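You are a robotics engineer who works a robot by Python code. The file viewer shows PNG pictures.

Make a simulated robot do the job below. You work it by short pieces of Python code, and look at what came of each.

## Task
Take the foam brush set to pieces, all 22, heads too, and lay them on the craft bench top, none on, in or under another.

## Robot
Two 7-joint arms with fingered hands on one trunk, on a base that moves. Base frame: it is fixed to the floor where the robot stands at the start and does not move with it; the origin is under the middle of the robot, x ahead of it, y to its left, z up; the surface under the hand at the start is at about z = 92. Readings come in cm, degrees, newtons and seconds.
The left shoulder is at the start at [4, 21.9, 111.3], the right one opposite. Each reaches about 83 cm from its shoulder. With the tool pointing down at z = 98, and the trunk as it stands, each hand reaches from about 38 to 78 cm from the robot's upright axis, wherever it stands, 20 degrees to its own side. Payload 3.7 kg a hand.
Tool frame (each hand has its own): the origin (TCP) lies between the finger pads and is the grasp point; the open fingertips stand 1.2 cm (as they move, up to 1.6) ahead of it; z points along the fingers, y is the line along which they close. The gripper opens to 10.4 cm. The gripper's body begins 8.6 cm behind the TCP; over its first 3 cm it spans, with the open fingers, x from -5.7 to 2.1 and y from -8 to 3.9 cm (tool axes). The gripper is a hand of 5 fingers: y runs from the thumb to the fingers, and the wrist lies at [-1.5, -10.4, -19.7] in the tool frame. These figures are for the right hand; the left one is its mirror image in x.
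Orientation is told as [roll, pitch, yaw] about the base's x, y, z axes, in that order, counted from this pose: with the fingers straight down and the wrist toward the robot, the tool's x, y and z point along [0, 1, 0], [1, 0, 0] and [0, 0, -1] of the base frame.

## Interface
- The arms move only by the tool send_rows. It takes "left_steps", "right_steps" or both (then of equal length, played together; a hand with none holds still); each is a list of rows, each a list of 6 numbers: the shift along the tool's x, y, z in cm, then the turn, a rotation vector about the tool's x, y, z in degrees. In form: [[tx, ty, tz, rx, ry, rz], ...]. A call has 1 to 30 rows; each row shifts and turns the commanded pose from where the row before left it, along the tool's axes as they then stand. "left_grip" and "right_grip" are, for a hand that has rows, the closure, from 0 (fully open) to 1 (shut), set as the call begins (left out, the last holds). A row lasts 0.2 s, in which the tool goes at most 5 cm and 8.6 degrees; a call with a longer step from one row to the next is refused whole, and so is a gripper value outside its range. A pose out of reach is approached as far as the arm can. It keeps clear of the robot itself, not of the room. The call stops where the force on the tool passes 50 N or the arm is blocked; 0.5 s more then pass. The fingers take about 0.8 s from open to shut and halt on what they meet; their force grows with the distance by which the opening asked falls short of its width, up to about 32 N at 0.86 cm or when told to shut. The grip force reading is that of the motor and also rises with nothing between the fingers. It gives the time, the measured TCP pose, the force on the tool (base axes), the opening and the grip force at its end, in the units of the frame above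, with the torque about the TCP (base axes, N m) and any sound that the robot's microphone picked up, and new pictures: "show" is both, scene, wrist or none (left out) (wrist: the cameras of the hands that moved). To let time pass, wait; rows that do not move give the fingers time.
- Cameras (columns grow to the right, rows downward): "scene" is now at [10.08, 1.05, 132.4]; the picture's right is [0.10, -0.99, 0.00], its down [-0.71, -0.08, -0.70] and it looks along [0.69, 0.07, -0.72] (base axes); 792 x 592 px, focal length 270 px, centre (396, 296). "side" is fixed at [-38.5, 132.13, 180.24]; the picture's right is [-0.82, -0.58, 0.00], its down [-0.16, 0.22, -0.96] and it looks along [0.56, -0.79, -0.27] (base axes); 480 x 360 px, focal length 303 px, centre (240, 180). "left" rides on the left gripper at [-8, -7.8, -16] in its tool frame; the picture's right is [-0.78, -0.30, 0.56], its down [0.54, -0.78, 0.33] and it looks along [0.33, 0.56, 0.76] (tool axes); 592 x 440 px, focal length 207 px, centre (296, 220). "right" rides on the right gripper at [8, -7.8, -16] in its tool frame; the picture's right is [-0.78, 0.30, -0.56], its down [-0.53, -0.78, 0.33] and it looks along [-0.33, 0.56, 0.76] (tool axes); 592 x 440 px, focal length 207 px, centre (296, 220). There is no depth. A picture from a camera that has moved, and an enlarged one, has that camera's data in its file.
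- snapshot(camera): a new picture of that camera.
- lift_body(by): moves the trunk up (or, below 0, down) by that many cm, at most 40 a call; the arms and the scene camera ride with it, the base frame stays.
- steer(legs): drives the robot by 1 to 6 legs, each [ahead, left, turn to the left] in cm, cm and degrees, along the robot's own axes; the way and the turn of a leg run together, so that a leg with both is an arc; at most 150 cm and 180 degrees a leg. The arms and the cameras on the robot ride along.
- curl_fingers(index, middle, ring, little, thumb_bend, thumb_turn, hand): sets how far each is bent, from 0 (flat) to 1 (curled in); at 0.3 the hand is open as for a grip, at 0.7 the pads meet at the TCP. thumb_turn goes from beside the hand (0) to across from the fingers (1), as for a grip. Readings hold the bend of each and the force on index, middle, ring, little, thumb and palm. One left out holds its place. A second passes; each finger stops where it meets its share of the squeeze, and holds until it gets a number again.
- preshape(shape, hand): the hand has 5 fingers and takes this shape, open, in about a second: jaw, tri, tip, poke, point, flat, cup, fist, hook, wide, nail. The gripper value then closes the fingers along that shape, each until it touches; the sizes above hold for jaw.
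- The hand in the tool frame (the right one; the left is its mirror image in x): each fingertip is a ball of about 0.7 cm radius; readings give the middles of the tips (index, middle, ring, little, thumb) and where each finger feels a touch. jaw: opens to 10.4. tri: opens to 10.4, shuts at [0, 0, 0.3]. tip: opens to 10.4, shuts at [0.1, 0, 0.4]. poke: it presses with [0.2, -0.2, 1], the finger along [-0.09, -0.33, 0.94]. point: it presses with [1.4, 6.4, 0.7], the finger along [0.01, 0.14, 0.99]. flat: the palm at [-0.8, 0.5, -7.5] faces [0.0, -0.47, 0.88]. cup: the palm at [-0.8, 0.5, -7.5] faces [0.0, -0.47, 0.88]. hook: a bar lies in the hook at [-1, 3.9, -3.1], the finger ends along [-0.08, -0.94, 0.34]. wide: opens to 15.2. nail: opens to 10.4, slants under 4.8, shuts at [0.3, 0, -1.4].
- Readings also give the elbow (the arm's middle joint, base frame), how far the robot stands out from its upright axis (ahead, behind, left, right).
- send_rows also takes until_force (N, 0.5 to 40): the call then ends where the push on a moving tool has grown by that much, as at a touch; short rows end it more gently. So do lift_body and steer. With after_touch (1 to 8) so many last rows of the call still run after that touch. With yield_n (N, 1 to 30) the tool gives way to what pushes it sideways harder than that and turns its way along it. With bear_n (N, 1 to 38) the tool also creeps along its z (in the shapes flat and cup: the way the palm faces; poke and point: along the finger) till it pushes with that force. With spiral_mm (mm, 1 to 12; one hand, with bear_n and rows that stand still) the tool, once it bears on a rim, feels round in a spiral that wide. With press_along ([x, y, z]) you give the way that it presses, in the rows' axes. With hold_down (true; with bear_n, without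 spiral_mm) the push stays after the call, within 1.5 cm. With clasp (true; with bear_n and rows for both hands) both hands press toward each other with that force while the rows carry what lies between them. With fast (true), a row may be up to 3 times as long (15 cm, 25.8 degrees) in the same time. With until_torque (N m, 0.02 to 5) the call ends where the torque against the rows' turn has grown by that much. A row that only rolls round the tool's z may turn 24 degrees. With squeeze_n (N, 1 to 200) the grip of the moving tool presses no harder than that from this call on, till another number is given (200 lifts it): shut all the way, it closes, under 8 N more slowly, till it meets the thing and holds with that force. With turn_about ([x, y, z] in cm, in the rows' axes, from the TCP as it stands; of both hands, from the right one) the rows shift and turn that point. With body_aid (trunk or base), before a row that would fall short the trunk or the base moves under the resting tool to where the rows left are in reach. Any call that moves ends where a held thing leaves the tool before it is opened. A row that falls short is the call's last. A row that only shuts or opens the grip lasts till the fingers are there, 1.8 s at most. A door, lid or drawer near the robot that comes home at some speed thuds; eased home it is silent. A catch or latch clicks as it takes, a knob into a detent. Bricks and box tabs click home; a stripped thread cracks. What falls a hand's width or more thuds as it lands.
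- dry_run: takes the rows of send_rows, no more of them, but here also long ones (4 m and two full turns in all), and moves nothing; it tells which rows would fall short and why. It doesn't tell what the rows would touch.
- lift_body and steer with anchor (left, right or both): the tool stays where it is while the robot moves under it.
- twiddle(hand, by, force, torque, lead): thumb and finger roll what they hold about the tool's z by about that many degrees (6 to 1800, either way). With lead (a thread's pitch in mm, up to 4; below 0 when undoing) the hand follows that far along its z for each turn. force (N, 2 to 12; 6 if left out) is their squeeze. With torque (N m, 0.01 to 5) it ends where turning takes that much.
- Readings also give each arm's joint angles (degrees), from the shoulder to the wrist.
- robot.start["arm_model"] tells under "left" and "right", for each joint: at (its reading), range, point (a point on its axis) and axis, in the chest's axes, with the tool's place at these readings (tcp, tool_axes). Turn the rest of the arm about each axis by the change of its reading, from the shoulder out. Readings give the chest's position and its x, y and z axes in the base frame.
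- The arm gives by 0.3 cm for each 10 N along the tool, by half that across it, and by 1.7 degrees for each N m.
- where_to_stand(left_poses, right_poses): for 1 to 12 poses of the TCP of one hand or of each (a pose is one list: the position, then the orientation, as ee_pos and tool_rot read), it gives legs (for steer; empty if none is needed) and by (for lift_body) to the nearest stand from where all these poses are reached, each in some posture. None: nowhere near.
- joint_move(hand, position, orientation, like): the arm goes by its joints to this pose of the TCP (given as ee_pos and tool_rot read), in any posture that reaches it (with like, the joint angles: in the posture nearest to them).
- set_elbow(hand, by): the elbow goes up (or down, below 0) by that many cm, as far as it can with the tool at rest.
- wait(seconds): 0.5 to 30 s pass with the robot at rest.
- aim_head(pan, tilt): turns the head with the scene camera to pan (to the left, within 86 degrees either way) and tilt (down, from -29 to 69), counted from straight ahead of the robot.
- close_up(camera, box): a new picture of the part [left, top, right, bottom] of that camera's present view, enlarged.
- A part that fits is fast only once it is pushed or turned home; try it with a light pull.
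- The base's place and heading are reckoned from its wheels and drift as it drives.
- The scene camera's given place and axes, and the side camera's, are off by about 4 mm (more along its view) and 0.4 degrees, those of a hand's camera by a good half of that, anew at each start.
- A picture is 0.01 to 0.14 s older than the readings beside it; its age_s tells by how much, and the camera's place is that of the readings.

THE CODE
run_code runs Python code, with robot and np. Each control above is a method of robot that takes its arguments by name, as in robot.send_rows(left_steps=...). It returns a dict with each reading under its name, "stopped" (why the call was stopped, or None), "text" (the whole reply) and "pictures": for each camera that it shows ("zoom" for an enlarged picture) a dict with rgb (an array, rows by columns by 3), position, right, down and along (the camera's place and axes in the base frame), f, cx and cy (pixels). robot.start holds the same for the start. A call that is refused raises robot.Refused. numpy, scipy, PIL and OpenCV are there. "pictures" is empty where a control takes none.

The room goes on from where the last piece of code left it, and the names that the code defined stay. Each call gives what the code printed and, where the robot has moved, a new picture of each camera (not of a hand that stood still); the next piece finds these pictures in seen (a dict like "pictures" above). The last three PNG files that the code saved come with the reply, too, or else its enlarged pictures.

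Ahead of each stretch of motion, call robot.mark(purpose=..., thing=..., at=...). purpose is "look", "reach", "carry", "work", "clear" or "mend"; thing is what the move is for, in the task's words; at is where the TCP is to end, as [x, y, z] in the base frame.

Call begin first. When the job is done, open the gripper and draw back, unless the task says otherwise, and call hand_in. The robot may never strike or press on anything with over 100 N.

Request:
begin()

```text
The code runs in /workdir/runs/start0.
clock: 0.0
left_ee_pos: [25.9, 39.24, 130.74]
left_tool_rot: [-0.1, -0.1, 0.0]
left_ft_force: [0.1, -0.1, 0.4]
left_wrist_torque: [0.0, 0.01, 0.0]
left_grip_width: 10.37
left_gripper_force: 0.1
left_shape: jaw
left_bend: [0.3, 0.3, 0.3, 0.3, 0.3, 0.97]
left_finger forces: [0.1, 0.0, 0.1, 0.0, 0.0, 0.1]
left_fingertips: [[-0.54, 5.74, 0.2], [1.09, 5.85, 0.39], [2.81, 6.05, 0.01], [4.23, 5.76, -1.9], [-0.01, -5.85, 0.28]]
left_joint angles: [29.5, 128.3, 20.4, 93.1, 128.7, -96.6, 15.1]
left_elbow: [-4.46, 46.42, 129.77]
right_ee_pos: [35.9, 0.44, 123.21]
right_tool_rot: [0.0, 0.0, -0.1]
right_ft_force: [0.6, -0.5, -0.5]
right_wrist_torque: [-0.02, -0.01, 0.01]
right_grip_width: 10.36
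right_gripper_force: 0.1
right_shape: jaw
right_bend: [0.3, 0.3, 0.3, 0.3, 0.3, 0.97]
right_finger forces: [0.0, 0.0, 0.0, 0.0, 0.0, 0.0]
right_fingertips: [[0.55, 5.84, 0.31], [-1.11, 5.9, 0.43], [-2.87, 5.9, 0.06], [-4.28, 5.73, -1.87], [-0.05, -5.92, 0.25]]
right_joint angles: [152.6, 17.2, -98.3, 96.8, -65.8, 86.9, -102.8]
right_elbow: [18.42, -29.46, 138.59]
trunk travel left (down, up): [-35.0, 12.1]
robot x, y, heading: [-0.42, -0.1, 0.4]
stands out: [43.6, 37.5, 54.0, 35.2]
chest position: [-0.04, 0.21, 111.26]
chest axes: [[1.0, 0.0, 0.0002], [0.0, 1.0, -0.0016], [-0.0002, 0.0016, 1.0]]
head pan, tilt: [5.9, 45.9]
at 0 s; pictures: scene, right, left, side
```

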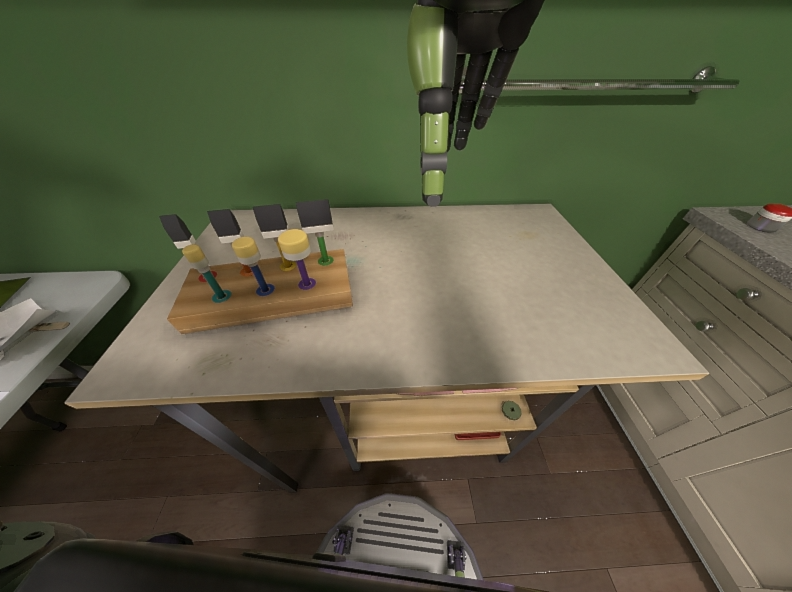

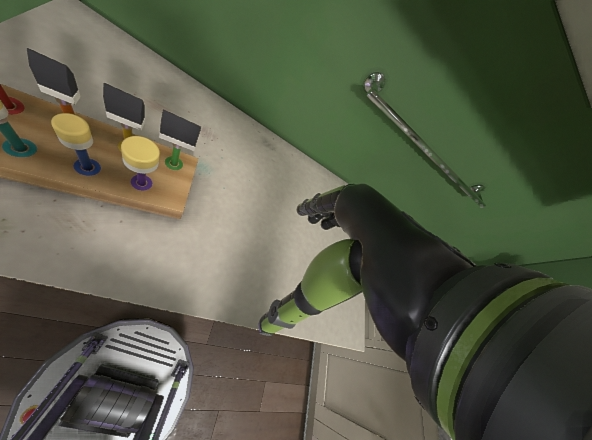

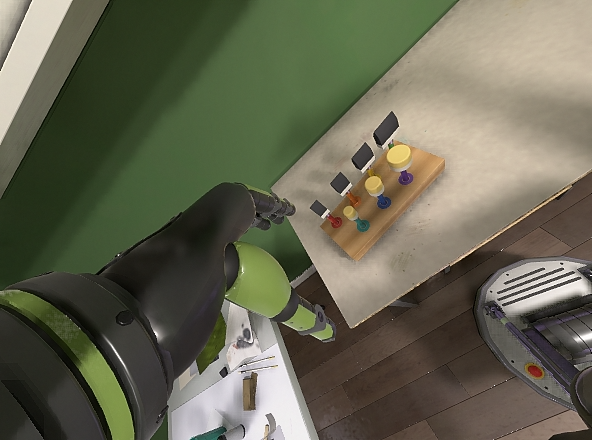

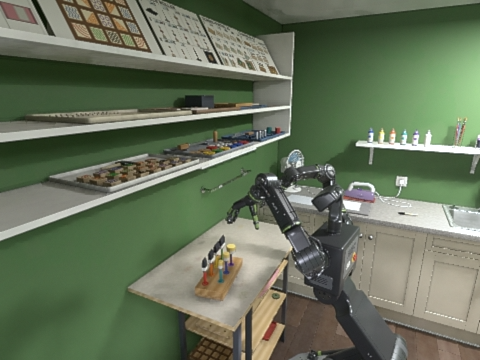

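```python
from PIL import Image
import json
print(robot.start.keys())
print(robot.start['arm_model'])
def sv(p,name):
    Image.fromarray(np.asarray(p['rgb']).astype(np.uint8)).save(name)
Z={}
r=robot.close_up(camera='scene',box=[150,180,370,345]); Z['s']=r['pictures']['zoom']; sv(Z['s'],'a.png')
r=robot.close_up(camera='right',box=[0,30,240,230]); Z['r']=r['pictures']['zoom']; sv(Z['r'],'b.png')
r=robot.close_up(camera='left',box=[290,100,460,270]); Z['l']=r['pictures']['zoom']; sv(Z['l'],'c.png')
for k in Z: print({a:(b if a!='rgb' else b.shape) for a,b in Z[k].items()})
print(r['text'])
```

```text
dict_keys(['stopped', 'text', 'clock', 'left_ee_pos', 'left_tool_rot', 'left_ft_force', 'left_wrist_torque', 'left_grip_width', 'left_gripper_force', 'left_shape', 'left_bend', 'left_finger forces', 'left_fingertips', 'left_joint angles', 'left_elbow', 'right_ee_pos', 'right_tool_rot', 'right_ft_force', 'right_wrist_torque', 'right_grip_width', 'right_gripper_force', 'right_shape', 'right_bend', 'right_finger forces', 'right_fingertips', 'right_joint angles', 'right_elbow', 'trunk travel left (down, up)', 'robot x, y, heading', 'stands out', 'chest position', 'chest axes', 'head pan, tilt', 'pictures', 'arm_model'])
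{'left': {'at': [29.53, 128.25, 20.37, 93.07, 128.65, -96.61, 15.07], 'range': [[-66.0, 170.0], [-23.0, 147.0], [-147.0, 147.0], [2.0, 144.0], [-164.0, 164.0], [-115.0, 115.0], [-172.0, 172.0]], 'point': [[4.02, 14.89, 0.08], [4.02, 21.74, 0.09], [1.12, 29.2, 5.23], [-4.29, 46.19, 18.62], [1.7, 45.31, 26.05], [15.57, 40.17, 39.38], [18.88, 40.18, 34.99]], 'axis': [[0.0, -1.0, -0.0016], [0.8702, -0.0008, 0.4926], [0.305, -0.7844, -0.54], [0.6656, 0.5811, -0.4682], [-0.6965, 0.2583, -0.6694], [-0.2064, -0.9656, -0.1579], [-0.6024, -0.0018, 0.7982]], 'slides': [False, False, False, False, False, False, False], 'tcp': [26.03, 38.7, 19.66], 'tool_axes': [[-0.0011, 1.0, 0.0014], [1.0, 0.0011, 0.0008], [0.0008, 0.0014, -1.0]]}, 'right': {'at': [152.59, 17.2, -98.35, 96.81, -65.8, 86.91, -102.83], 'range': [[-66.0, 170.0], [-23.0, 147.0], [-147.0, 147.0], [2.0, 144.0], [-164.0, 164.0], [-115.0, 115.0], [-172.0, 172.0]], 'point': [[4.02, -15.24, 0.03], [4.02, -22.09, 0.02], [8.21, -24.92, 8.09], [18.5, -29.63, 27.29], [21.4, -20.87, 29.89], [25.58, -1.49, 31.73], [28.89, -1.48, 27.34]], 'axis': [[0.0, -1.0, -0.0016], [0.8877, 0.0007, -0.4605], [0.4399, -0.2971, 0.8475], [-0.8585, 0.1379, 0.4939], [0.2096, 0.9734, 0.0925], [-0.7788, 0.2234, -0.5861], [0.6016, 0.0017, -0.7988]], 'slides': [False, False, False, False, False, False, False], 'tcp': [36.02, 0.05, 12.01], 'tool_axes': [[0.0001, 1.0, 0.0022], [1.0, -0.0001, -0.0002], [-0.0002, 0.0022, -1.0]]}}
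{'position': array([ 10.08,   1.05, 132.4 ]), 'right': array([ 0.1033, -0.9946,  0.0016]), 'down': array([-0.7146, -0.0754, -0.6955]), 'along': array([ 0.6919,  0.0707, -0.7185]), 'f': 970.1, 'cx': 884.0, 'cy': 416.2, 'age_s': 0.137, 'rgb': (592, 792, 3)}
{'position': array([ 28.11,   8.45, 139.15]), 'right': array([ 0.2963, -0.7756,  0.5573]), 'down': array([-0.776 , -0.5357, -0.333 ]), 'along': array([ 0.5568, -0.3338, -0.7606]), 'f': 454.9, 'cx': 651.2, 'cy': 418.0, 'age_s': 0.129, 'rgb': (440, 592, 3)}
{'position': array([ 18.24,  31.09, 146.64]), 'right': array([-0.2958, -0.7779, -0.5543]), 'down': array([-0.7772,  0.5334, -0.3337]), 'along': array([ 0.5553,  0.3322, -0.7625]), 'f': 535.1, 'cx': 91.5, 'cy': 310.6, 'age_s': 0.127, 'rgb': (440, 592, 3)}
2.59 times; it has an f, cx and cy of its own
at 0 s; pictures: a.png, b.png, c.png
```

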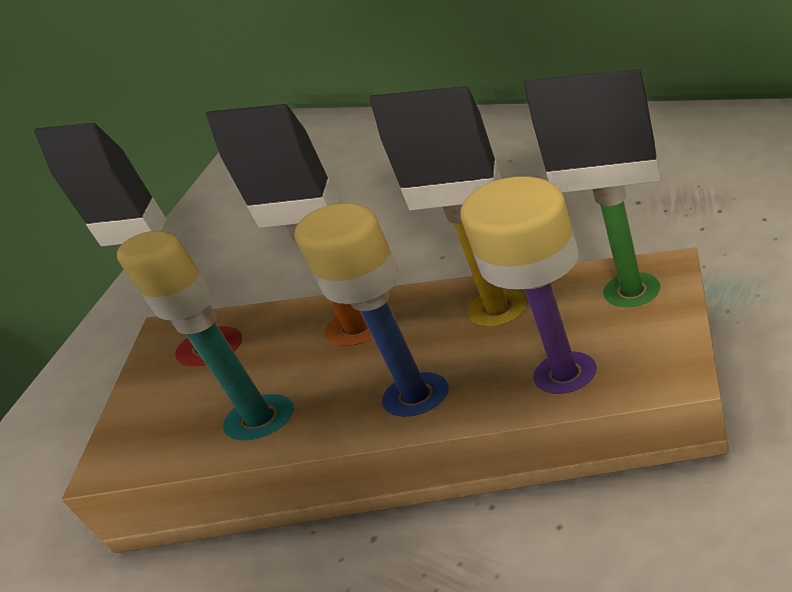

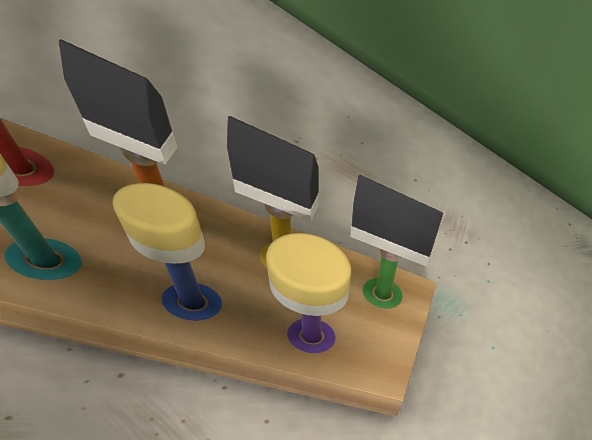

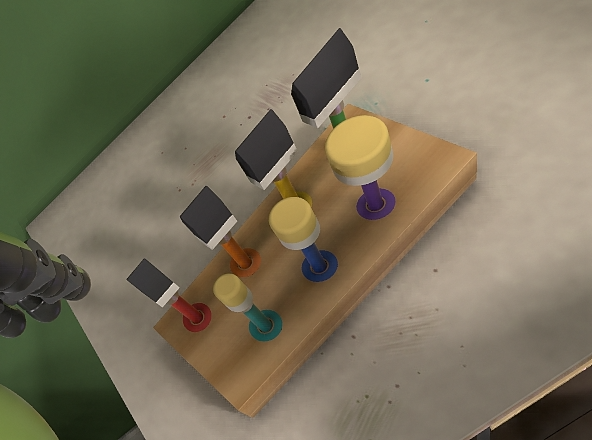

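```python
r=robot.close_up(camera='scene',box=[270,190,370,300]); Z['s1']=r['pictures']['zoom']; sv(Z['s1'],'a.png')
r=robot.close_up(camera='scene',box=[155,205,285,310]); Z['s2']=r['pictures']['zoom']; sv(Z['s2'],'b.png')
r=robot.close_up(camera='side',box=[180,225,260,305]); Z['sd']=r['pictures']['zoom']; sv(Z['sd'],'c.png')
```

```text
at 0 s; pictures: a.png, b.png, c.png
```

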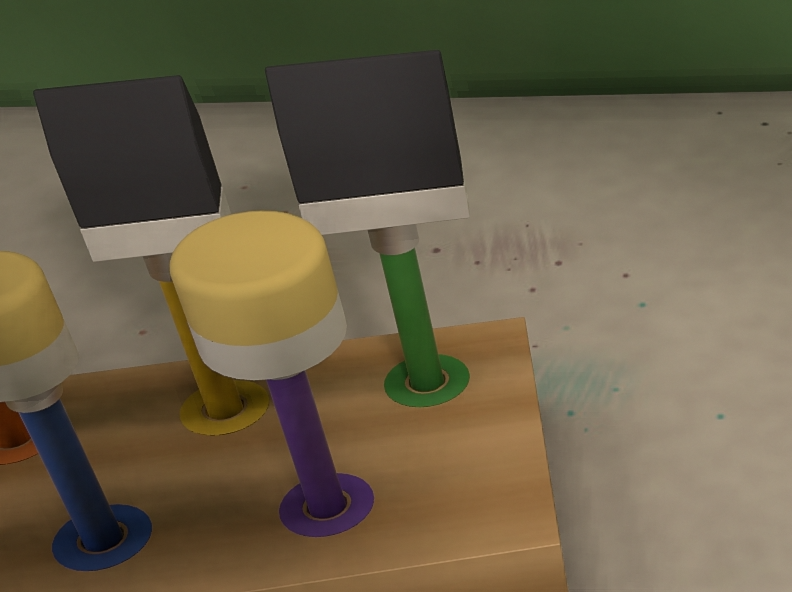

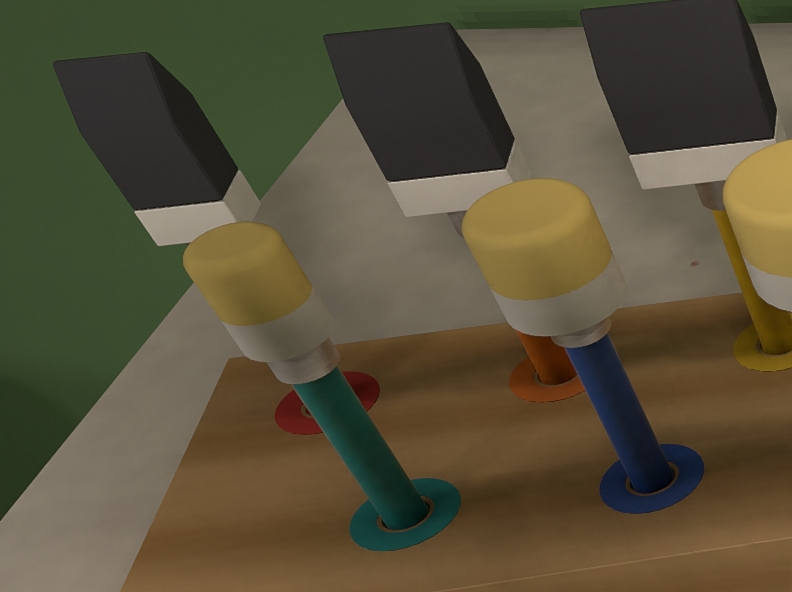

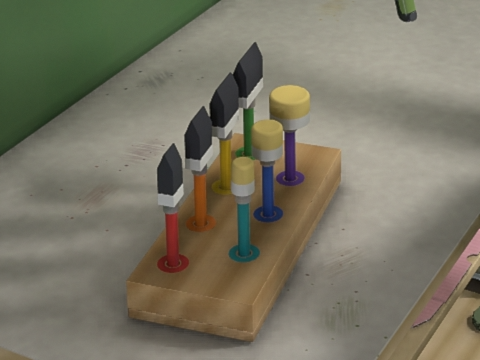

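```python
def ray(p,u,v):
    d=np.array(p['along'])+np.array(p['right'])*(u-p['cx'])/p['f']+np.array(p['down'])*(v-p['cy'])/p['f']
    return np.array(p['position'],float),d/np.linalg.norm(d)
def tri(obs):
    A=np.zeros((3,3));b=np.zeros(3);R=[]
    for p,u,v in obs:
        o,d=ray(p,u,v);M=np.eye(3)-np.outer(d,d);A+=M;b+=M@o;R.append((o,M))
    x=np.linalg.solve(A,b)
    return x,[round(float(np.linalg.norm(M@(x-o))),2) for o,M in R]
def onz(p,u,v,z):
    o,d=ray(p,u,v);return o+d*(z-o[2])/d[2]
def proj(p,X):
    d=np.array(X,float)-np.array(p['position']);z=d@np.array(p['along'])
    return np.array([p['cx']+p['f']*(d@np.array(p['right']))/z,p['cy']+p['f']*(d@np.array(p['down']))/z])
np.set_printoptions(precision=2,suppress=True)
s,r_,l,sd=Z['s'],Z['r'],Z['l'],Z['sd']
pts={'teal':[(s,258,416),(r_,43,259),(l,265,325),(sd,244,253)],
'blue':[(s,415,393),(r_,191,301),(l,319,265),(sd,268,213)],
'purple':[(s,565,372),(r_,311,335),(l,376,204),(sd,290,177)],
'red':[(s,209,346),(l,196,317),(sd,173,263)],
'orange':[(s,350,329),(l,245,262),(sd,201,223)],
'green':[(s,632,289),(r_,383,293)],
'tealtop':[(s,150,248),(l,229,288),(sd,243,162)],
'bluetop':[(s,336,226),(r_,154,208),(l,291,214),(sd,267,127)],
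'purpletop':[(s,514,204),(r_,308,262),(l,358,141),(sd,289,94)],
'cornerFL':[(s,64,498),(l,247,406),(sd,253,315)],
'cornerFR':[(s,720,399),(r_,402,400),(l,476,153),(sd,341,150)],
'cornerFRb':[(s,727,452),(r_,397,416),(l,476,180)],
'cornerFLb':[(s,115,552),(l,250,417),(sd,251,340)],
'cornerBR':[(s,697,248),(r_,436,283),(l,349,103)],
'cornerBL':[(s,146,318),(l,153,327),(sd,128,283)],
'gTL':[(s,525,81),(r_,359,176),(l,291,92)],
'gTR':[(s,640,70),(r_,442,213),(l,341,29),(sd,256,42)],
'rTL':[(s,36,129),(l,127,275)],
'rTR':[(s,95,123),(l,145,259)],
'oTL':[(s,207,113),(l,180,218),(r_,60,40)],
'oTR':[(s,287,105),(l,206,186),(r_,147,77)],
'yTL':[(s,370,96),(l,235,153),(r_,228,117)],
'yTR':[(s,467,87),(l,272,110),(r_,313,153)],
}
P={}
for k,o in pts.items():
    P[k],e=tri(o);print(k,P[k],e)
sc=robot.start['pictures']['scene']
for uv in [(66,403),(708,374),(551,204),(212,210)]: print(onz(sc,*uv,92))
```

```text
teal [41.17 36.13 96.33] [0.46, 0.34, 0.24, 0.6]
blue [43.62 28.9  96.41] [0.38, 0.28, 0.28, 0.61]
purple [46.04 21.69 96.42] [0.31, 0.31, 0.22, 0.6]
red [45.81 41.86 96.51] [0.26, 0.38, 0.54]
orange [48.07 34.73 96.6 ] [0.29, 0.53, 0.53]
green [53.4  20.18 96.63] [0.21, 0.21]
tealtop [ 40.86  36.05 107.01] [0.31, 0.16, 0.43]
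bluetop [ 43.57  28.8  106.9 ] [0.38, 0.27, 0.23, 0.56]
purpletop [ 45.95  21.63 106.96] [0.3, 0.23, 0.12, 0.51]
cornerFL [34.99 42.27 95.73] [0.94, 0.84, 0.96]
cornerFR [45.08 13.05 96.2 ] [0.3, 0.35, 0.29, 0.74]
cornerFRb [45.16 13.13 92.29] [0.28, 0.31, 0.1]
cornerFLb [35.07 42.53 92.2 ] [0.18, 0.33, 0.4]
cornerBR [57.71 17.35 96.76] [0.2, 0.11, 0.12]
cornerBL [47.62 46.75 96.41] [0.38, 0.46, 0.72]
gTL [ 52.7   22.99 109.41] [0.32, 0.33, 0.34]
gTR [ 54.    17.53 109.68] [0.28, 0.26, 0.27, 0.71]
rTL [ 45.48  42.63 110.25] [0.24, 0.24]
rTR [ 46.15  40.53 110.11] [0.02, 0.02]
oTL [ 48.02  36.2  109.67] [0.31, 0.06, 0.35]
oTR [ 49.2   32.98 109.71] [0.28, 0.03, 0.3]
yTL [ 50.27  29.48 109.71] [0.26, 0.09, 0.33]
yTR [ 51.61  25.26 109.84] [0.21, 0.03, 0.23]
[21.57 51.96 92.  ]
[ 36.72 -47.34  92.  ]
[ 93.6  -38.75  92.  ]
[78.89 63.59 92.  ]
at 0 s; pictures: none, as the robot has not moved
```

```python
r=robot.close_up(camera='scene',box=[170,235,230,280]); Z['s3']=r['pictures']['zoom']; sv(Z['s3'],'a.png'); print(r['text'])
r=robot.close_up(camera='left',box=[305,190,385,250]); Z['l2']=r['pictures']['zoom']; sv(Z['l2'],'b.png')
r=robot.close_up(camera='side',box=[198,235,238,275]); Z['sd2']=r['pictures']['zoom']; Image.fromarray(Z['sd2']['rgb']).resize((960,720),Image.LANCZOS).save('c.png')
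```

```text
13.15 times; it has an f, cx and cy of its own
at 0 s; pictures: a.png, b.png, c.png
```

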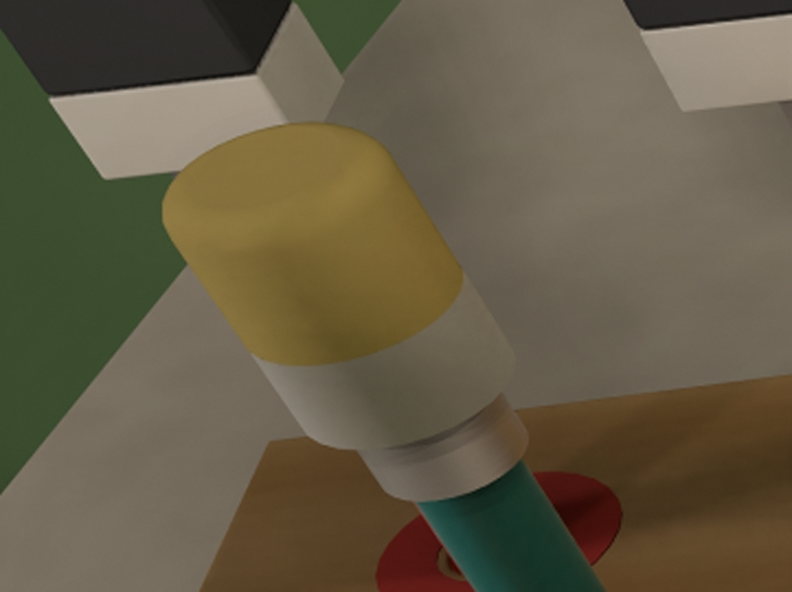

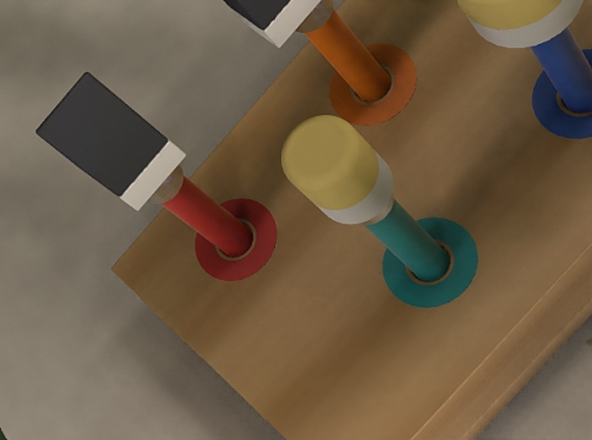

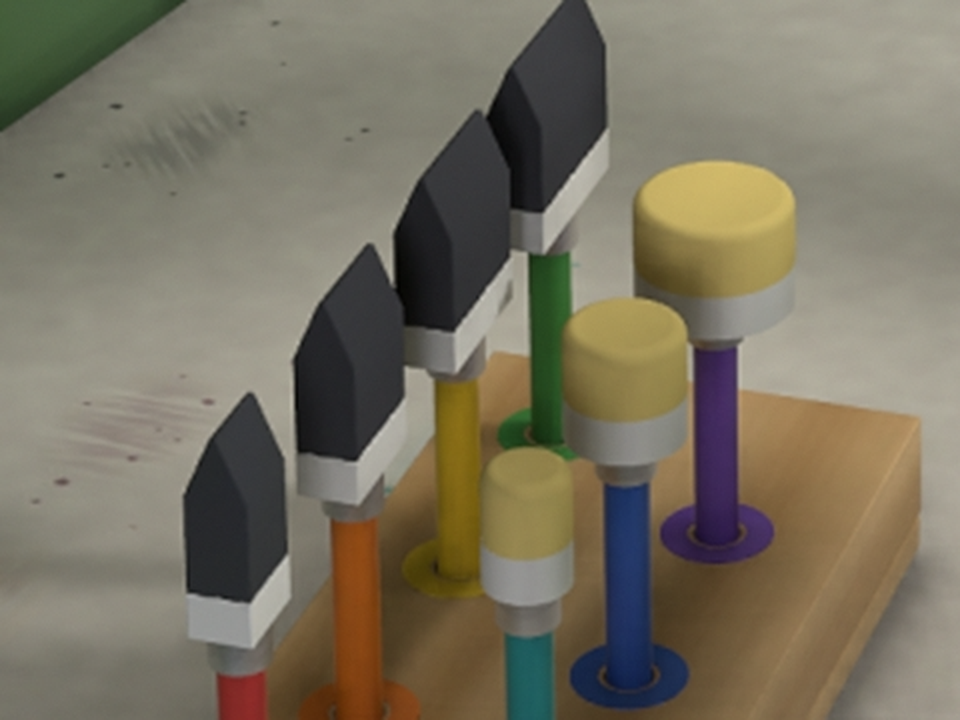

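```python
from scipy.spatial.transform import Rotation as Rot
from scipy.optimize import least_squares
import cv2
R0=np.array([[0,1,0],[1,0,0],[0,0,-1]],float).T
def RR(rpy): return Rot.from_euler('xyz',rpy,degrees=True).as_matrix()@R0
def rpy(R): return Rot.from_matrix(R@R0.T).as_euler('xyz',degrees=True)
def corr(p,c):
    q=dict(p);M=Rot.from_rotvec(np.radians(c[3:])).as_matrix()
    q['position']=np.array(p['position'])+c[:3]
    for k in('right','down','along'): q[k]=M@np.array(p[k])
    return q
camid={id(s):0,id(r_):1,id(l):2,id(sd):3}
names=['red','teal','orange','blue','yellow','purple','green']
def model(x):
    cx,cy,th,du,dv,zt,hr,hc,L,W,zb,w0,w1,w2,w3=x[:15]
    u=np.array([np.sin(np.radians(th)),-np.cos(np.radians(th)),0]);v=np.array([np.cos(np.radians(th)),np.sin(np.radians(th)),0]);c=np.array([cx,cy,zt]);Zv=np.array([0,0,1.])
    M={}
    for i,n in enumerate(names): M[n]=c+u*(i-3)*du/2+v*dv/2*(1 if i%2==0 else -1)
    for n in('teal','blue','purple'): M[n+'top']=M[n]+Zv*hr
    for n,w in zip(('red','orange','yellow','green'),(w0,w1,w2,w3)):
        M[n[0]+'TL']=M[n]+Zv*hc-u*w/2;M[n[0]+'TR']=M[n]+Zv*hc+u*w/2
    M['cornerFL']=c-u*L/2-v*W/2;M['cornerFR']=c+u*L/2-v*W/2;M['cornerBL']=c-u*L/2+v*W/2;M['cornerBR']=c+u*L/2+v*W/2
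    M['cornerFLb']=M['cornerFL']-Zv*zb;M['cornerFRb']=M['cornerFR']-Zv*zb
    return M
pts['cornerFL']=[(s,64,498)]
def res(x):
    M=model(x);e=[]
    for k,o in pts.items():
        for p,u,v in o:
            i=camid[id(p)];e+=list((proj(corr(p,x[15+6*i:21+6*i]),M[k])-[u,v])/1.5)
    for i,sg in enumerate([.4,.22,.22,.4]): e+=list(x[15+6*i:21+6*i]/sg)
    return np.array(e)
x0=np.r_[46.5,30,18.8,7.6,5.8,96.4,10.5,13.3,31,13.3,4.2,2.2,3.3,4.4,5.6,np.zeros(24)]
o=least_squares(res,x0,loss='soft_l1');X=o.x
print(X[:15]);print(X[15:].reshape(4,6));print(np.sqrt(np.mean(res(X)**2)))
M=model(X)
for n in names:print(n,M[n])
CS=X[15:21];CSD=X[33:39]
# heights of the parts along the axis, from the side and scene views
def hz(p,u,v,xy):
    zs=np.arange(90,115,.01);q=np.array([proj(p,[xy[0],xy[1],z]) for z in zs]);return zs[np.argmin(np.hypot(q[:,0]-u,q[:,1]-v))]
p=corr(Z['sd2'],CSD)
fw=np.array(p['position'])[:2]-M['teal'][:2];fw/=np.linalg.norm(fw)
print('teal white top/bottom, collar bottom',hz(p,527/2,559/2,M['teal'][:2]+fw*1.1),hz(p,528/2,604/2,M['teal'][:2]+fw*1.1),hz(p,529/2,636/2,M['teal'][:2]+fw*.75))
d=np.linalg.norm(np.array(p['position'])-M['teal']-[0,0,7])/p['f']/2
print('cm/px',d,'handle',47*d,'collar',64*d,'teal',91*d,'blue',124*d*1.04,'purple',161*d*1.08)
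u_=np.array([np.sin(np.radians(X[2])),-np.cos(np.radians(X[2]))]);v_=np.array([-u_[1],u_[0]])
e=M['red'][:2]-u_*1.1-v_*.85
print('red',hz(p,251/2,647/2,e),hz(p,250/2,603/2,e),hz(p,247/2,503/2,e),hz(p,241/2,674/2,M['red'][:2]+fw*.75))
```

```text
[46.87 29.92 18.66  7.6   6.43 96.4  10.51 13.24 30.96 13.51  4.37  2.37
  3.41  4.39  5.51]
[[ 0.04  0.15 -0.38 -0.24 -0.32 -0.3 ]
 [-0.14 -0.    0.26  0.05 -0.03  0.04]
 [ 0.12 -0.07 -0.1   0.09 -0.01  0.07]
 [ 0.    0.07  0.03 -0.04 -0.28  0.13]]
0.86692058173715
red [46.26 41.75 96.4 ]
teal [41.39 36.09 96.4 ]
orange [48.69 34.55 96.4 ]
blue [43.82 28.89 96.4 ]
yellow [51.12 27.35 96.4 ]
purple [46.25 21.7  96.4 ]
green [53.55 20.15 96.4 ]
teal white top/bottom, collar bottom 105.0400000000077 103.74000000000703 102.60000000000645
cm/px 0.026912785141173772 handle 1.2649009016351673 collar 1.7224182490351214 teal 2.449063447846813 blue 3.4706727718057695 purple 4.679595080347296
red 103.77000000000704 105.02000000000768 107.85000000000913 102.64000000000647
at 0 s; pictures: none, as the robot has not moved
```

```python
from scipy.spatial.transform import Slerp
ST={'last':robot.start}
def upd(r):
    if 'left_ee_pos' in r: ST['last']=r
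    return r
def meas(h):
    r=ST['last'];return np.array(r[h+'_ee_pos'],float),RR(r[h+'_tool_rot'])
def dense(start,wps,blend=4.):
    # wps: (pos,R[,v]) ; polyline with rounded corners
    Ps=[np.array(start[0],float)]+[np.array(w[0],float) for w in wps];Rs=[start[1]]+[w[1] for w in wps]
    V=[w[2] if len(w)>2 else 4.0 for w in wps]
    sl=Slerp(np.arange(len(Rs)),Rot.from_matrix(np.array(Rs)))
    Ls=[max(np.linalg.norm(Ps[i+1]-Ps[i]),np.degrees(Rot.from_matrix(Rs[i].T@Rs[i+1]).magnitude())/2,1e-6) for i in range(len(wps))]
    def at(t):
        i=min(int(t),len(wps)-1);return Ps[i]+(Ps[i+1]-Ps[i])*(t-i)
    out=[];t0=0.
    for i in range(len(wps)):
        last=i==len(wps)-1
        bl=wps[i][3] if len(wps[i])>3 else blend
        a=0 if last else min(bl/Ls[i],.5);b=0 if last else min(bl/Ls[i+1],.5)
        for t in np.linspace(t0,i+1-a,40): out.append((at(t),sl(t),V[i]))
        if not last:
            A,B,C=at(i+1-a),Ps[i+1],at(i+1+b);ra,rb,rc=sl(i+1-a),sl(i+1),sl(i+1+b)
            va,vc=(rb.inv()*ra).as_rotvec(),(rb.inv()*rc).as_rotvec()
            for t in np.linspace(0,1,30)[1:-1]:
                out.append(((1-t)**2*A+2*t*(1-t)*B+t*t*C,rb*Rot.from_rotvec((1-t)**2*va+t*t*vc),V[i]*(1-t)+V[i+1]*t))
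            t0=i+1+b
    return out
def plan(start,wps,n=None,blend=4.,wmax=8.):
    D=dense(start,wps,blend)
    c=np.array([max(np.linalg.norm(D[i+1][0]-D[i][0])/D[i+1][2],np.degrees((D[i][1].inv()*D[i+1][1]).magnitude())/wmax)+1e-9 for i in range(len(D)-1)])
    S=np.r_[0,np.cumsum(c)];T=S[-1]
    nmin=int(np.ceil(T+1.0)) if T>1.0 else (2 if T>.5 else 1)
    n=max(n or 0,nmin)
    w=np.ones(n)
    if n>=3: w[0]=w[-1]=.5
    ss=np.cumsum(w)/w.sum()*T
    out=[]
    for q in ss:
        i=min(np.searchsorted(S,q-1e-12),len(D)-1);i=max(i,1);f=min(max((q-S[i-1])/(S[i]-S[i-1]),0),1)
        out.append((D[i-1][0]*(1-f)+D[i][0]*f,(D[i-1][1]*Rot.from_rotvec(f*(D[i-1][1].inv()*D[i][1]).as_rotvec())).as_matrix()))
    return out
def rows(start,poses):
    p,R=start;o=[]
    for q,Q in poses:
        o.append([float(a) for a in np.r_[R.T@(q-p),np.degrees(Rot.from_matrix(R.T@Q).as_rotvec())]]);p,R=q,Q
    return o
def Rside(phi):
    z=np.array([np.cos(np.radians(phi)),np.sin(np.radians(phi)),0]);x=np.array([0,0,1.]);return np.array([x,np.cross(z,x),z]).T
def Y(y): return RR([0,0,y])
def dry(h,wps,start=None):
    st=start or meas(h);r=robot.dry_run(**{h+'_steps':rows(st,[(np.array(w[0],float),w[1]) for w in wps])});print(r['text']);return r
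TH=X[2]
print(rpy(Rside(90)))
dry('left',[([53.5,20.1,115],Y(TH)),([53.5,20.1,105.5],Y(TH)),([53.5,20.1,112],Y(TH)),([46,-5,112],Y(-25)),([46,-16,112],Y(-30)),([46,-16,117],Y(-30)),([40,0,105],Y(-20)),([40,0,94],Y(-20)),([68,0,105],Y(-20)),([68,0,94],Y(-20)),([46.3,41.7,115],Y(TH)),([46.3,41.7,105.5],Y(TH))])
dry('right',[([46,-16,105],Rside(90)),([44,-26,100],Y(0)),([44,-26,93],Y(0)),([68,-26,100],Y(0)),([68,-26,93],Y(0)),([46,-16,105],Rside(90))])
```

```text
[90.  0.  0.]
left hand would fall short: row 4, 5, 6, 7, 8, 9, 10, 11 (row 4: joint 2 at its end (1 is at the shoulder); short by 17.2 cm and 29.0 degrees; another posture of the arm reaches the last pose; with body_aid the robot looks for a place from which the rows are in reach)
left fingertips at the last pose, as now bent (base frame): [[52.1, 42.8, 105.2], [51.6, 44.4, 105.2], [51.2, 46.1, 105.6], [50.4, 47.4, 107.5], [40.8, 39.6, 105.4]]
every row is in reach
right fingertips at the last pose, as now bent (base frame): [[51.9, -15.8, 105.6], [52.0, -15.7, 103.9], [52.0, -16.1, 102.2], [51.8, -18.0, 100.7], [40.2, -15.9, 105.0]]
at 0 s; pictures: scene, side
```

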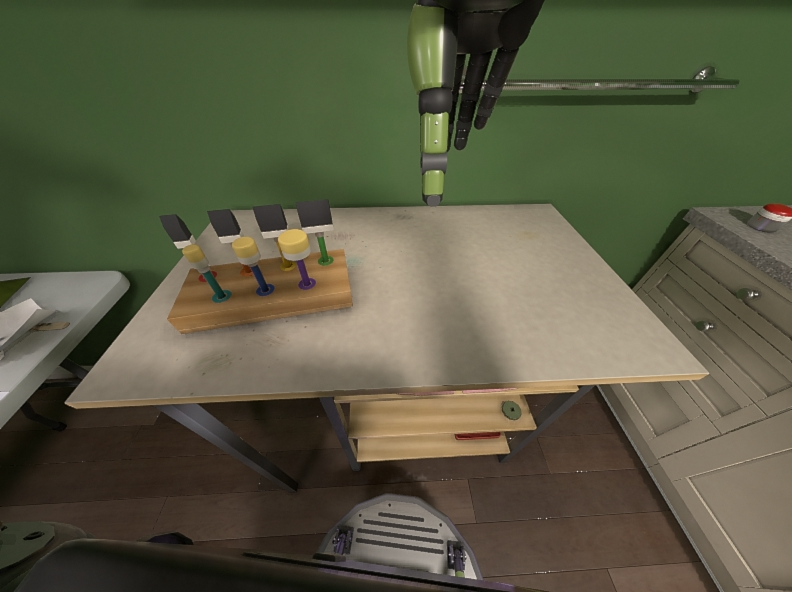

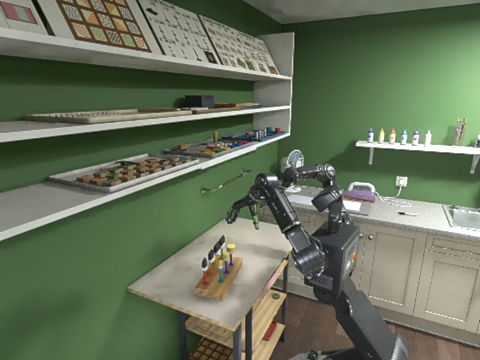

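```python
AM=robot.start['arm_model']
def fk(h,q,chest=None,pts_=False):
    m=AM[h];Rm=np.eye(3);t=np.zeros(3);PP=[];AX=[]
    for i in range(7):
        a=np.array(m['axis'][i]);a=a/np.linalg.norm(a);p=np.array(m['point'][i])
        PP.append(Rm@p+t);AX.append(Rm@a)
        Q=Rot.from_rotvec(a*np.radians(q[i]-m['at'][i])).as_matrix()
        t=Rm@(p-Q@p)+t;Rm=Rm@Q
    c=np.array(chest if chest is not None else ST['last']['chest position'])
    pos=Rm@np.array(m['tcp'])+t+c;R=Rm@np.array(m['tool_axes']).T
    if pts_: return pos,R,np.array(PP)+c,np.array(AX)
    return pos,R
def ik(h,pos,R,q0,chest=None,it=60,center=0.):
    rg=np.array(AM[h]['range']);q=np.array(q0,float)
    for k in range(it):
        p,Q,PP,AX=fk(h,q,chest,True)
        e=np.r_[np.array(pos)-p,20*Rot.from_matrix(R@Q.T).as_rotvec()]
        if np.linalg.norm(e)<.02 and (center==0 or k>25):break
        J=np.vstack([np.cross(AX,p-PP).T,20*AX.T])
        Jp=J.T@np.linalg.inv(J@J.T+1.*np.eye(6))
        mid=rg.mean(1);hw=(rg[:,1]-rg[:,0])/2
        dq=Jp@e+(np.eye(7)-Jp@J)@(-center*((q-mid)/hw)**3*(k<25))
        dq=np.degrees(dq);dq*=min(1,15/np.abs(dq).max());q=np.clip(q+dq,rg[:,0],rg[:,1])
    return q,np.linalg.norm(e),PP[3]
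rng=np.random.default_rng(0)
def sols(h,pos,R,chest=None,N=40):
    rg=np.array(AM[h]['range']);o=[]
    for i in range(N):
        q,e,el=ik(h,pos,R,rng.uniform(rg[:,0]*.8,rg[:,1]*.8),chest,center=.3)
        if e<.1 and not any(np.abs(q-a[0]).max()<25 for a in o): o.append((q,el,np.minimum(q-rg[:,0],rg[:,1]-q).min()))
    return sorted(o,key=lambda a:-a[2])
for ch in (111.26,121):
  print('chest',ch)
  for pos,R in [([53.5,20.1,112],Y(TH)),([46.3,41.7,106],Y(TH)),([46,-16,114],Y(-30)),([40,0,94],Y(-20)),([68,0,94],Y(-20))]:
    print(pos)
    for q,el,mg in sols('left',pos,R,[0,0.2,ch],20)[:4]:print('   ',q.round(),el.round(),round(mg))
```

```text
chest 111.26
[53.5, 20.1, 112]
    [ 121.   40.  -95.   95. -100.   91. -109.] [ 26.  41. 124.] 24
    [115.  40. -87.  95.  75. -96.  70.] [ 27.  41. 122.] 19
    [-40. 145.  58.  95.  94. -75.  72.] [ 22.  39. 131.] 2
[46.3, 41.7, 106]
    [-12. 114.  22. 108.  88. -65.  50.] [  9.  51. 124.] 33
    [ 84.  76. -55. 108.  70. -93.  44.] [ 13.  52. 112.] 22
    [ 81. -13.  52. 108. 125. 111. 125.] [ 35.  16. 108.] 4
    [-65. 102.  89. 108.  75. -86.  47.] [ 12.  53. 115.] 1
[46, -16, 114]
    [ 119.   -3.  -83.   74.  -92.   79. -129.] [ 32.  18. 127.] 20
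    [115.  -3. -78.  74.  83. -83.  51.] [ 32.  18. 125.] 20
[40, 0, 94]
    [ 102.   26.  -97.  125. -119.   77.  -95.] [ 33.  34. 117.] 19
    [ 83.  25. -78. 125.  54. -92.  75.] [ 33.  34. 108.] 19
    [  54.   12.  -50.  125.   33. -115.   51.] [30. 27. 94.] 0
[68, 0, 94]
    [ 84.   4. -68.  48.  57. -67.  22.] [ 36.  22. 109.] 27
    [  92.    6.  -90.   48. -104.   58. -153.] [ 36.  23. 113.] 19
    [ 72.  -6. -31.  48.  25. -78.   9.] [ 34.  18. 103.] 17
    [ 68. -17.  -4.  48.  -0. -81.  -4.] [ 33.  13. 102.] 6
chest 121
[53.5, 20.1, 112]
    [101.  44. -85. 104.  65. -93.  76.] [ 28.  43. 126.] 22
    [  93.   43.  -73.  104. -120.   99. -107.] [ 29.  42. 123.] 16
    [  75.   35.  -49.  104.   45. -112.   62.] [ 30.  39. 116.] 3
    [-44. 145.  48. 104.  85. -63.  84.] [ 24.  39. 139.] 2
[46.3, 41.7, 106]
    [  62.   81.  -50.  114. -117.   79. -130.] [ 11.  53. 119.] 30
    [ 85.  82. -76. 114.  65. -75.  52.] [ 10.  53. 121.] 30
    [ 49.  78. -34. 114.  61. -82.  48.] [ 11.  53. 117.] 30
    [-24. 106.  23. 114.  72. -60.  58.] [ 10.  52. 129.] 30
[46, -16, 114]
    [ 114.   -1.  -94.   85.  -97.   68. -119.] [ 33.  20. 134.] 22
    [102.  -1. -80.  85.  70. -80.  58.] [ 35.  19. 128.] 22
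    [  74.  -16.  -46.   85. -148.  107. -143.] [ 33.  12. 114.] 7
    [  67.  -23.  -37.   85.   19. -111.   28.] [ 31.   9. 111.] 0
[40, 0, 94]
    [ 60.  25. -75. 124.  32. -92.  67.] [ 30.  33. 107.] 20
    [  9. -23. -24. 124. 161. 102. 172.] [10.  9. 93.] 0
    [   9.  -23.  -24.  124.  -19. -102.   -8.] [10.  9. 93.] 0
[68, 0, 94]
    [ 73.   3. -67.  46.  50. -59.  22.] [ 35.  22. 113.] 26
    [  86.    5.  -99.   46. -104.   47. -150.] [ 36.  23. 119.] 22
    [ 63.  -5. -34.  46.  23. -67.   9.] [ 33.  18. 108.] 18
    [ 102.   -6. -147.   46.  -50.   27. -158.] [ 35.  18. 126.] 0
at 0 s; pictures: none, as the robot has not moved
```

```python
def line2(p,a,b):
    o,d1=ray(p,*a);_,d2=ray(p,*b);n=np.cross(d1,d2);n/=np.linalg.norm(n);return n,n@o
S0=robot.start['pictures']
n1,c1=line2(S0['side'],(0,238),(290,139));n2,c2=line2(S0['left'],(0,178),(104,0))
for y in (-20,20,60):
    print(np.linalg.solve(np.array([n1,n2,[0,1,0]]),[c1,c2,y]))
for ch in (121,):
  for pos,R in [([46,-16,105],Rside(90)),([44,-26,93],Y(0)),([68,-26,93],Y(0))]:
    print(pos)
    for q,el,mg in sols('right',pos,R,[0,0.2,ch],20)[:4]:print('   ',q.round(),el.round(),round(mg))
```

```text
[ 58.76 -20.   147.68]
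[ 53.05  20.   148.36]
[ 47.33  60.   149.03]
[46, -16, 105]
    [  4.  30.   4. 109. 102. -50.  30.] [  8. -38.  94.] 35
    [ 45.  72. -71. 109.  28.  23. 128.] [ 13. -51. 113.] 35
    [  70.   72. -101.  109. -132.  -28.  -67.] [ 15. -52. 117.] 32
    [   4.   30.    4.  109.  -78.   50. -150.] [  8. -38.  94.] 22
[44, -26, 93]
    [ 27.  57. -33. 126.  38. -81.  48.] [ 14. -48. 106.] 18
    [ 63.  69. -77. 126.  42. -67.  65.] [ 16. -51. 115.] 18
    [ 14.  30.  -6. 126.  25. -97.  22.] [ 13. -38.  95.] 18
    [  73.   70.  -88.  126. -138.   65. -112.] [ 16. -51. 117.] 18
[68, -26, 93]
    [ 64.  31. -54.  62.  45. -63.  24.] [ 30. -37. 110.] 52
    [ 52.  11.  -7.  62.  13. -76.   1.] [ 30. -28. 103.] 34
    [  85.   35.  -97.   62. -111.   47. -143.] [ 31. -39. 118.] 29
    [ 55.  -7.  25.  62. -14. -75. -19.] [ 31. -19. 104.] 16
at 0 s; pictures: none, as the robot has not moved
```

```python
robot.mark(purpose='reach',thing='green foam brush',at=[53.55,20.15,105.6])
r=upd(robot.lift_body(by=10,anchor='both'));print(r['stopped'])
r=upd(robot.preshape(shape='tri',hand='left'))
r=upd(robot.preshape(shape='tri',hand='right'));print(r['text'])
```

```text
None
clock: 4.0
left_ee_pos: [26.1, 39.14, 130.66]
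left_tool_rot: [-0.2, -0.1, 0.0]
left_ft_force: [0.4, -1.3, -0.3]
left_wrist_torque: [-0.01, -0.02, 0.02]
left_grip_width: 10.23
left_gripper_force: 0.0
left_shape: tri
left_bend: [0.31, 0.3, 0.95, 0.96, 0.3, 0.97]
left_finger forces: [0.1, 0.1, 0.1, 0.1, 0.1, 0.0]
left_fingertips: [[-0.87, 5.82, 0.31], [0.86, 5.86, 0.48], [2.47, -0.83, -5.61], [3.59, -0.86, -6.23], [0.02, -5.99, 0.14]]
left_joint angles: [47.5, 113.5, 5.7, 114.4, 118.0, -94.8, 24.7]
left_elbow: [-4.15, 50.81, 131.29]
right_ee_pos: [36.09, 0.46, 123.15]
right_tool_rot: [0.0, 0.0, -0.1]
right_ft_force: [0.1, 0.0, -0.2]
right_wrist_torque: [0.03, 0.05, 0.03]
right_grip_width: 10.2
right_gripper_force: 0.1
right_shape: tri
right_bend: [0.31, 0.3, 0.92, 0.92, 0.3, 0.97]
right_finger forces: [0.1, 0.0, 0.0, 0.1, 0.0, 0.0]
right_fingertips: [[0.8, 5.85, 0.36], [-0.92, 5.87, 0.41], [-2.56, -0.84, -4.97], [-3.79, -0.95, -5.6], [-0.05, -5.92, 0.25]]
right_joint angles: [148.1, 18.0, -103.2, 113.4, -73.8, 76.6, -88.9]
right_elbow: [20.78, -29.88, 147.03]
trunk travel left (down, up): [-45.0, 2.1]
robot x, y, heading: [-0.42, -0.1, 0.4]
stands out: [43.6, 30.8, 58.7, 35.8]
chest position: [0.1, 0.25, 121.33]
chest axes: [[1.0, 0.0, -0.0004], [0.0, 1.0, -0.0017], [0.0004, 0.0017, 1.0]]
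head pan, tilt: [5.9, 45.9]
at 4 s; pictures: scene, side
```

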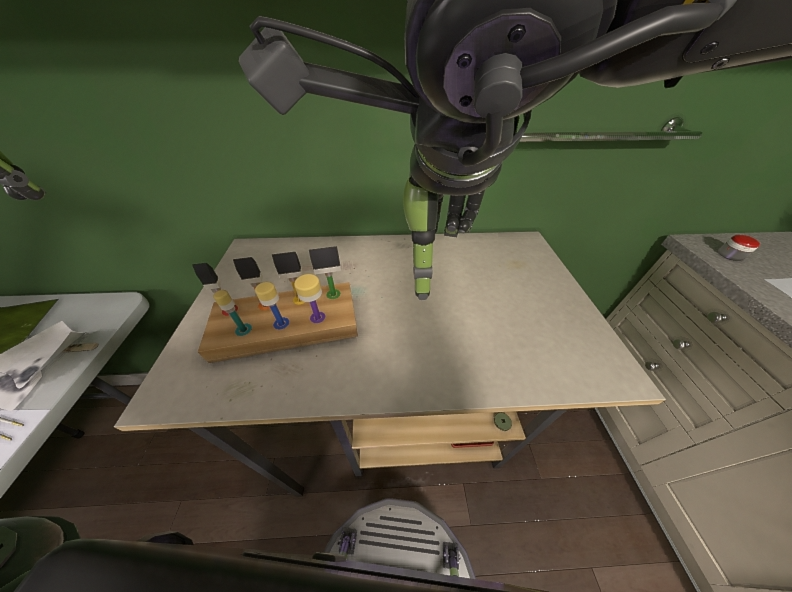

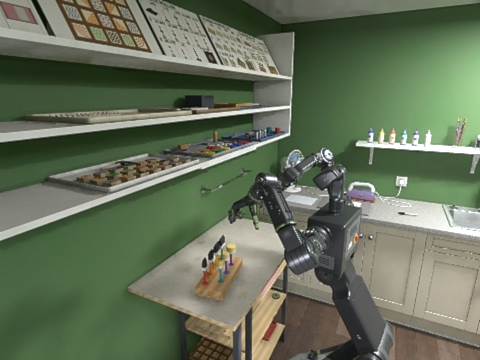

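```python
dry('right',[([47,-15,105],Rside(90)),([44,-26,100],Y(0)),([44,-26,93],Y(0)),([47,-15,105],Rside(90)),([68,-26,100],Y(0)),([68,-26,93],Y(0)),([47,-15,105],Rside(90))])
r=robot.close_up(camera='side',box=[205,175,285,235]);sv(r['pictures']['zoom'],'a.png')
r=robot.snapshot(camera='left');sv(r['pictures']['left'],'b.png')
r=robot.close_up(camera='scene',box=[370,160,530,310]);sv(r['pictures']['zoom'],'c.png')
```

```text
every row is in reach
right fingertips at the last pose, as now bent (base frame): [[52.7, -14.8, 105.9], [52.8, -14.7, 104.2], [46.1, -20.2, 102.6], [46.0, -20.7, 101.4], [41.0, -14.9, 105.1]]
at 4 s; pictures: scene, side, a.png, b.png, c.png
```

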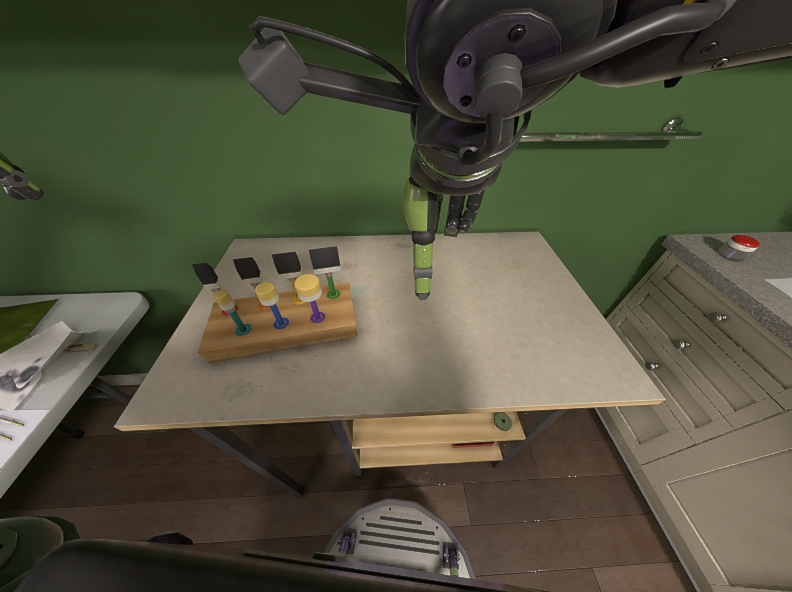

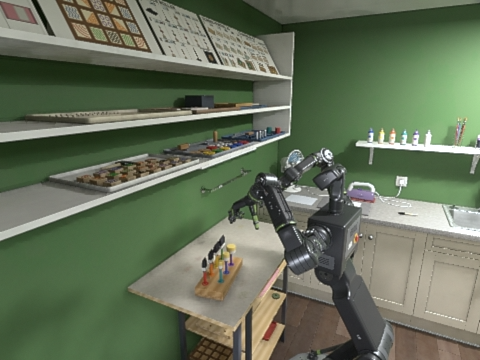

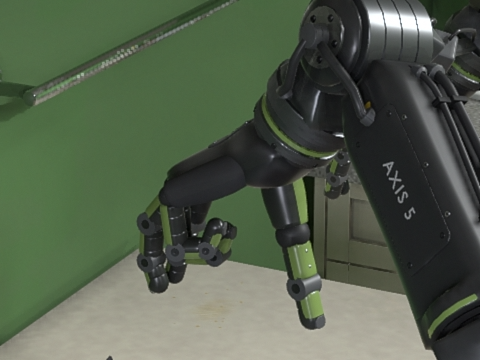

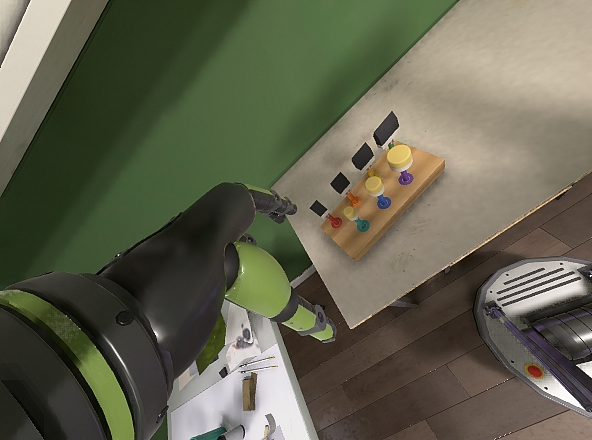

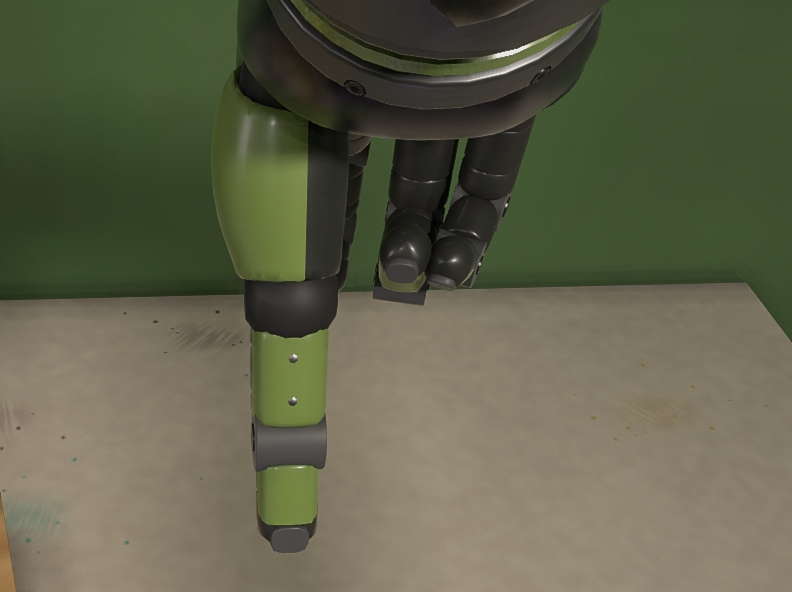

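```python
pL,RL=meas('left')
r=robot.close_up(camera='side',box=[222,200,266,233]);z=r['pictures']['zoom'];zc=corr(z,CSD)
im=cv2.resize(z['rgb'],None,fx=2,fy=2,interpolation=cv2.INTER_CUBIC)
im=np.clip((im/255.)**.6*255,0,255).astype(np.uint8)
def pl(im,p,pt,c=(255,0,0),k=1,rad=3):
    q=proj(p,pt)*k+(k-1)/2;cv2.circle(im,(int(round(q[0])),int(round(q[1]))),rad,c,-1)
for t in ST['last']['left_fingertips']: pl(im,zc,pL+RL@np.array(t),k=2)
for y in range(-2,6):
    for zz in range(-6,1): pl(im,zc,pL+RL@np.array([2.6,y,zz]),(0,255,255) if y and zz else (255,255,0),2,2)
Image.fromarray(im).save('a.png')
```

```text
at 4 s; pictures: a.png
```

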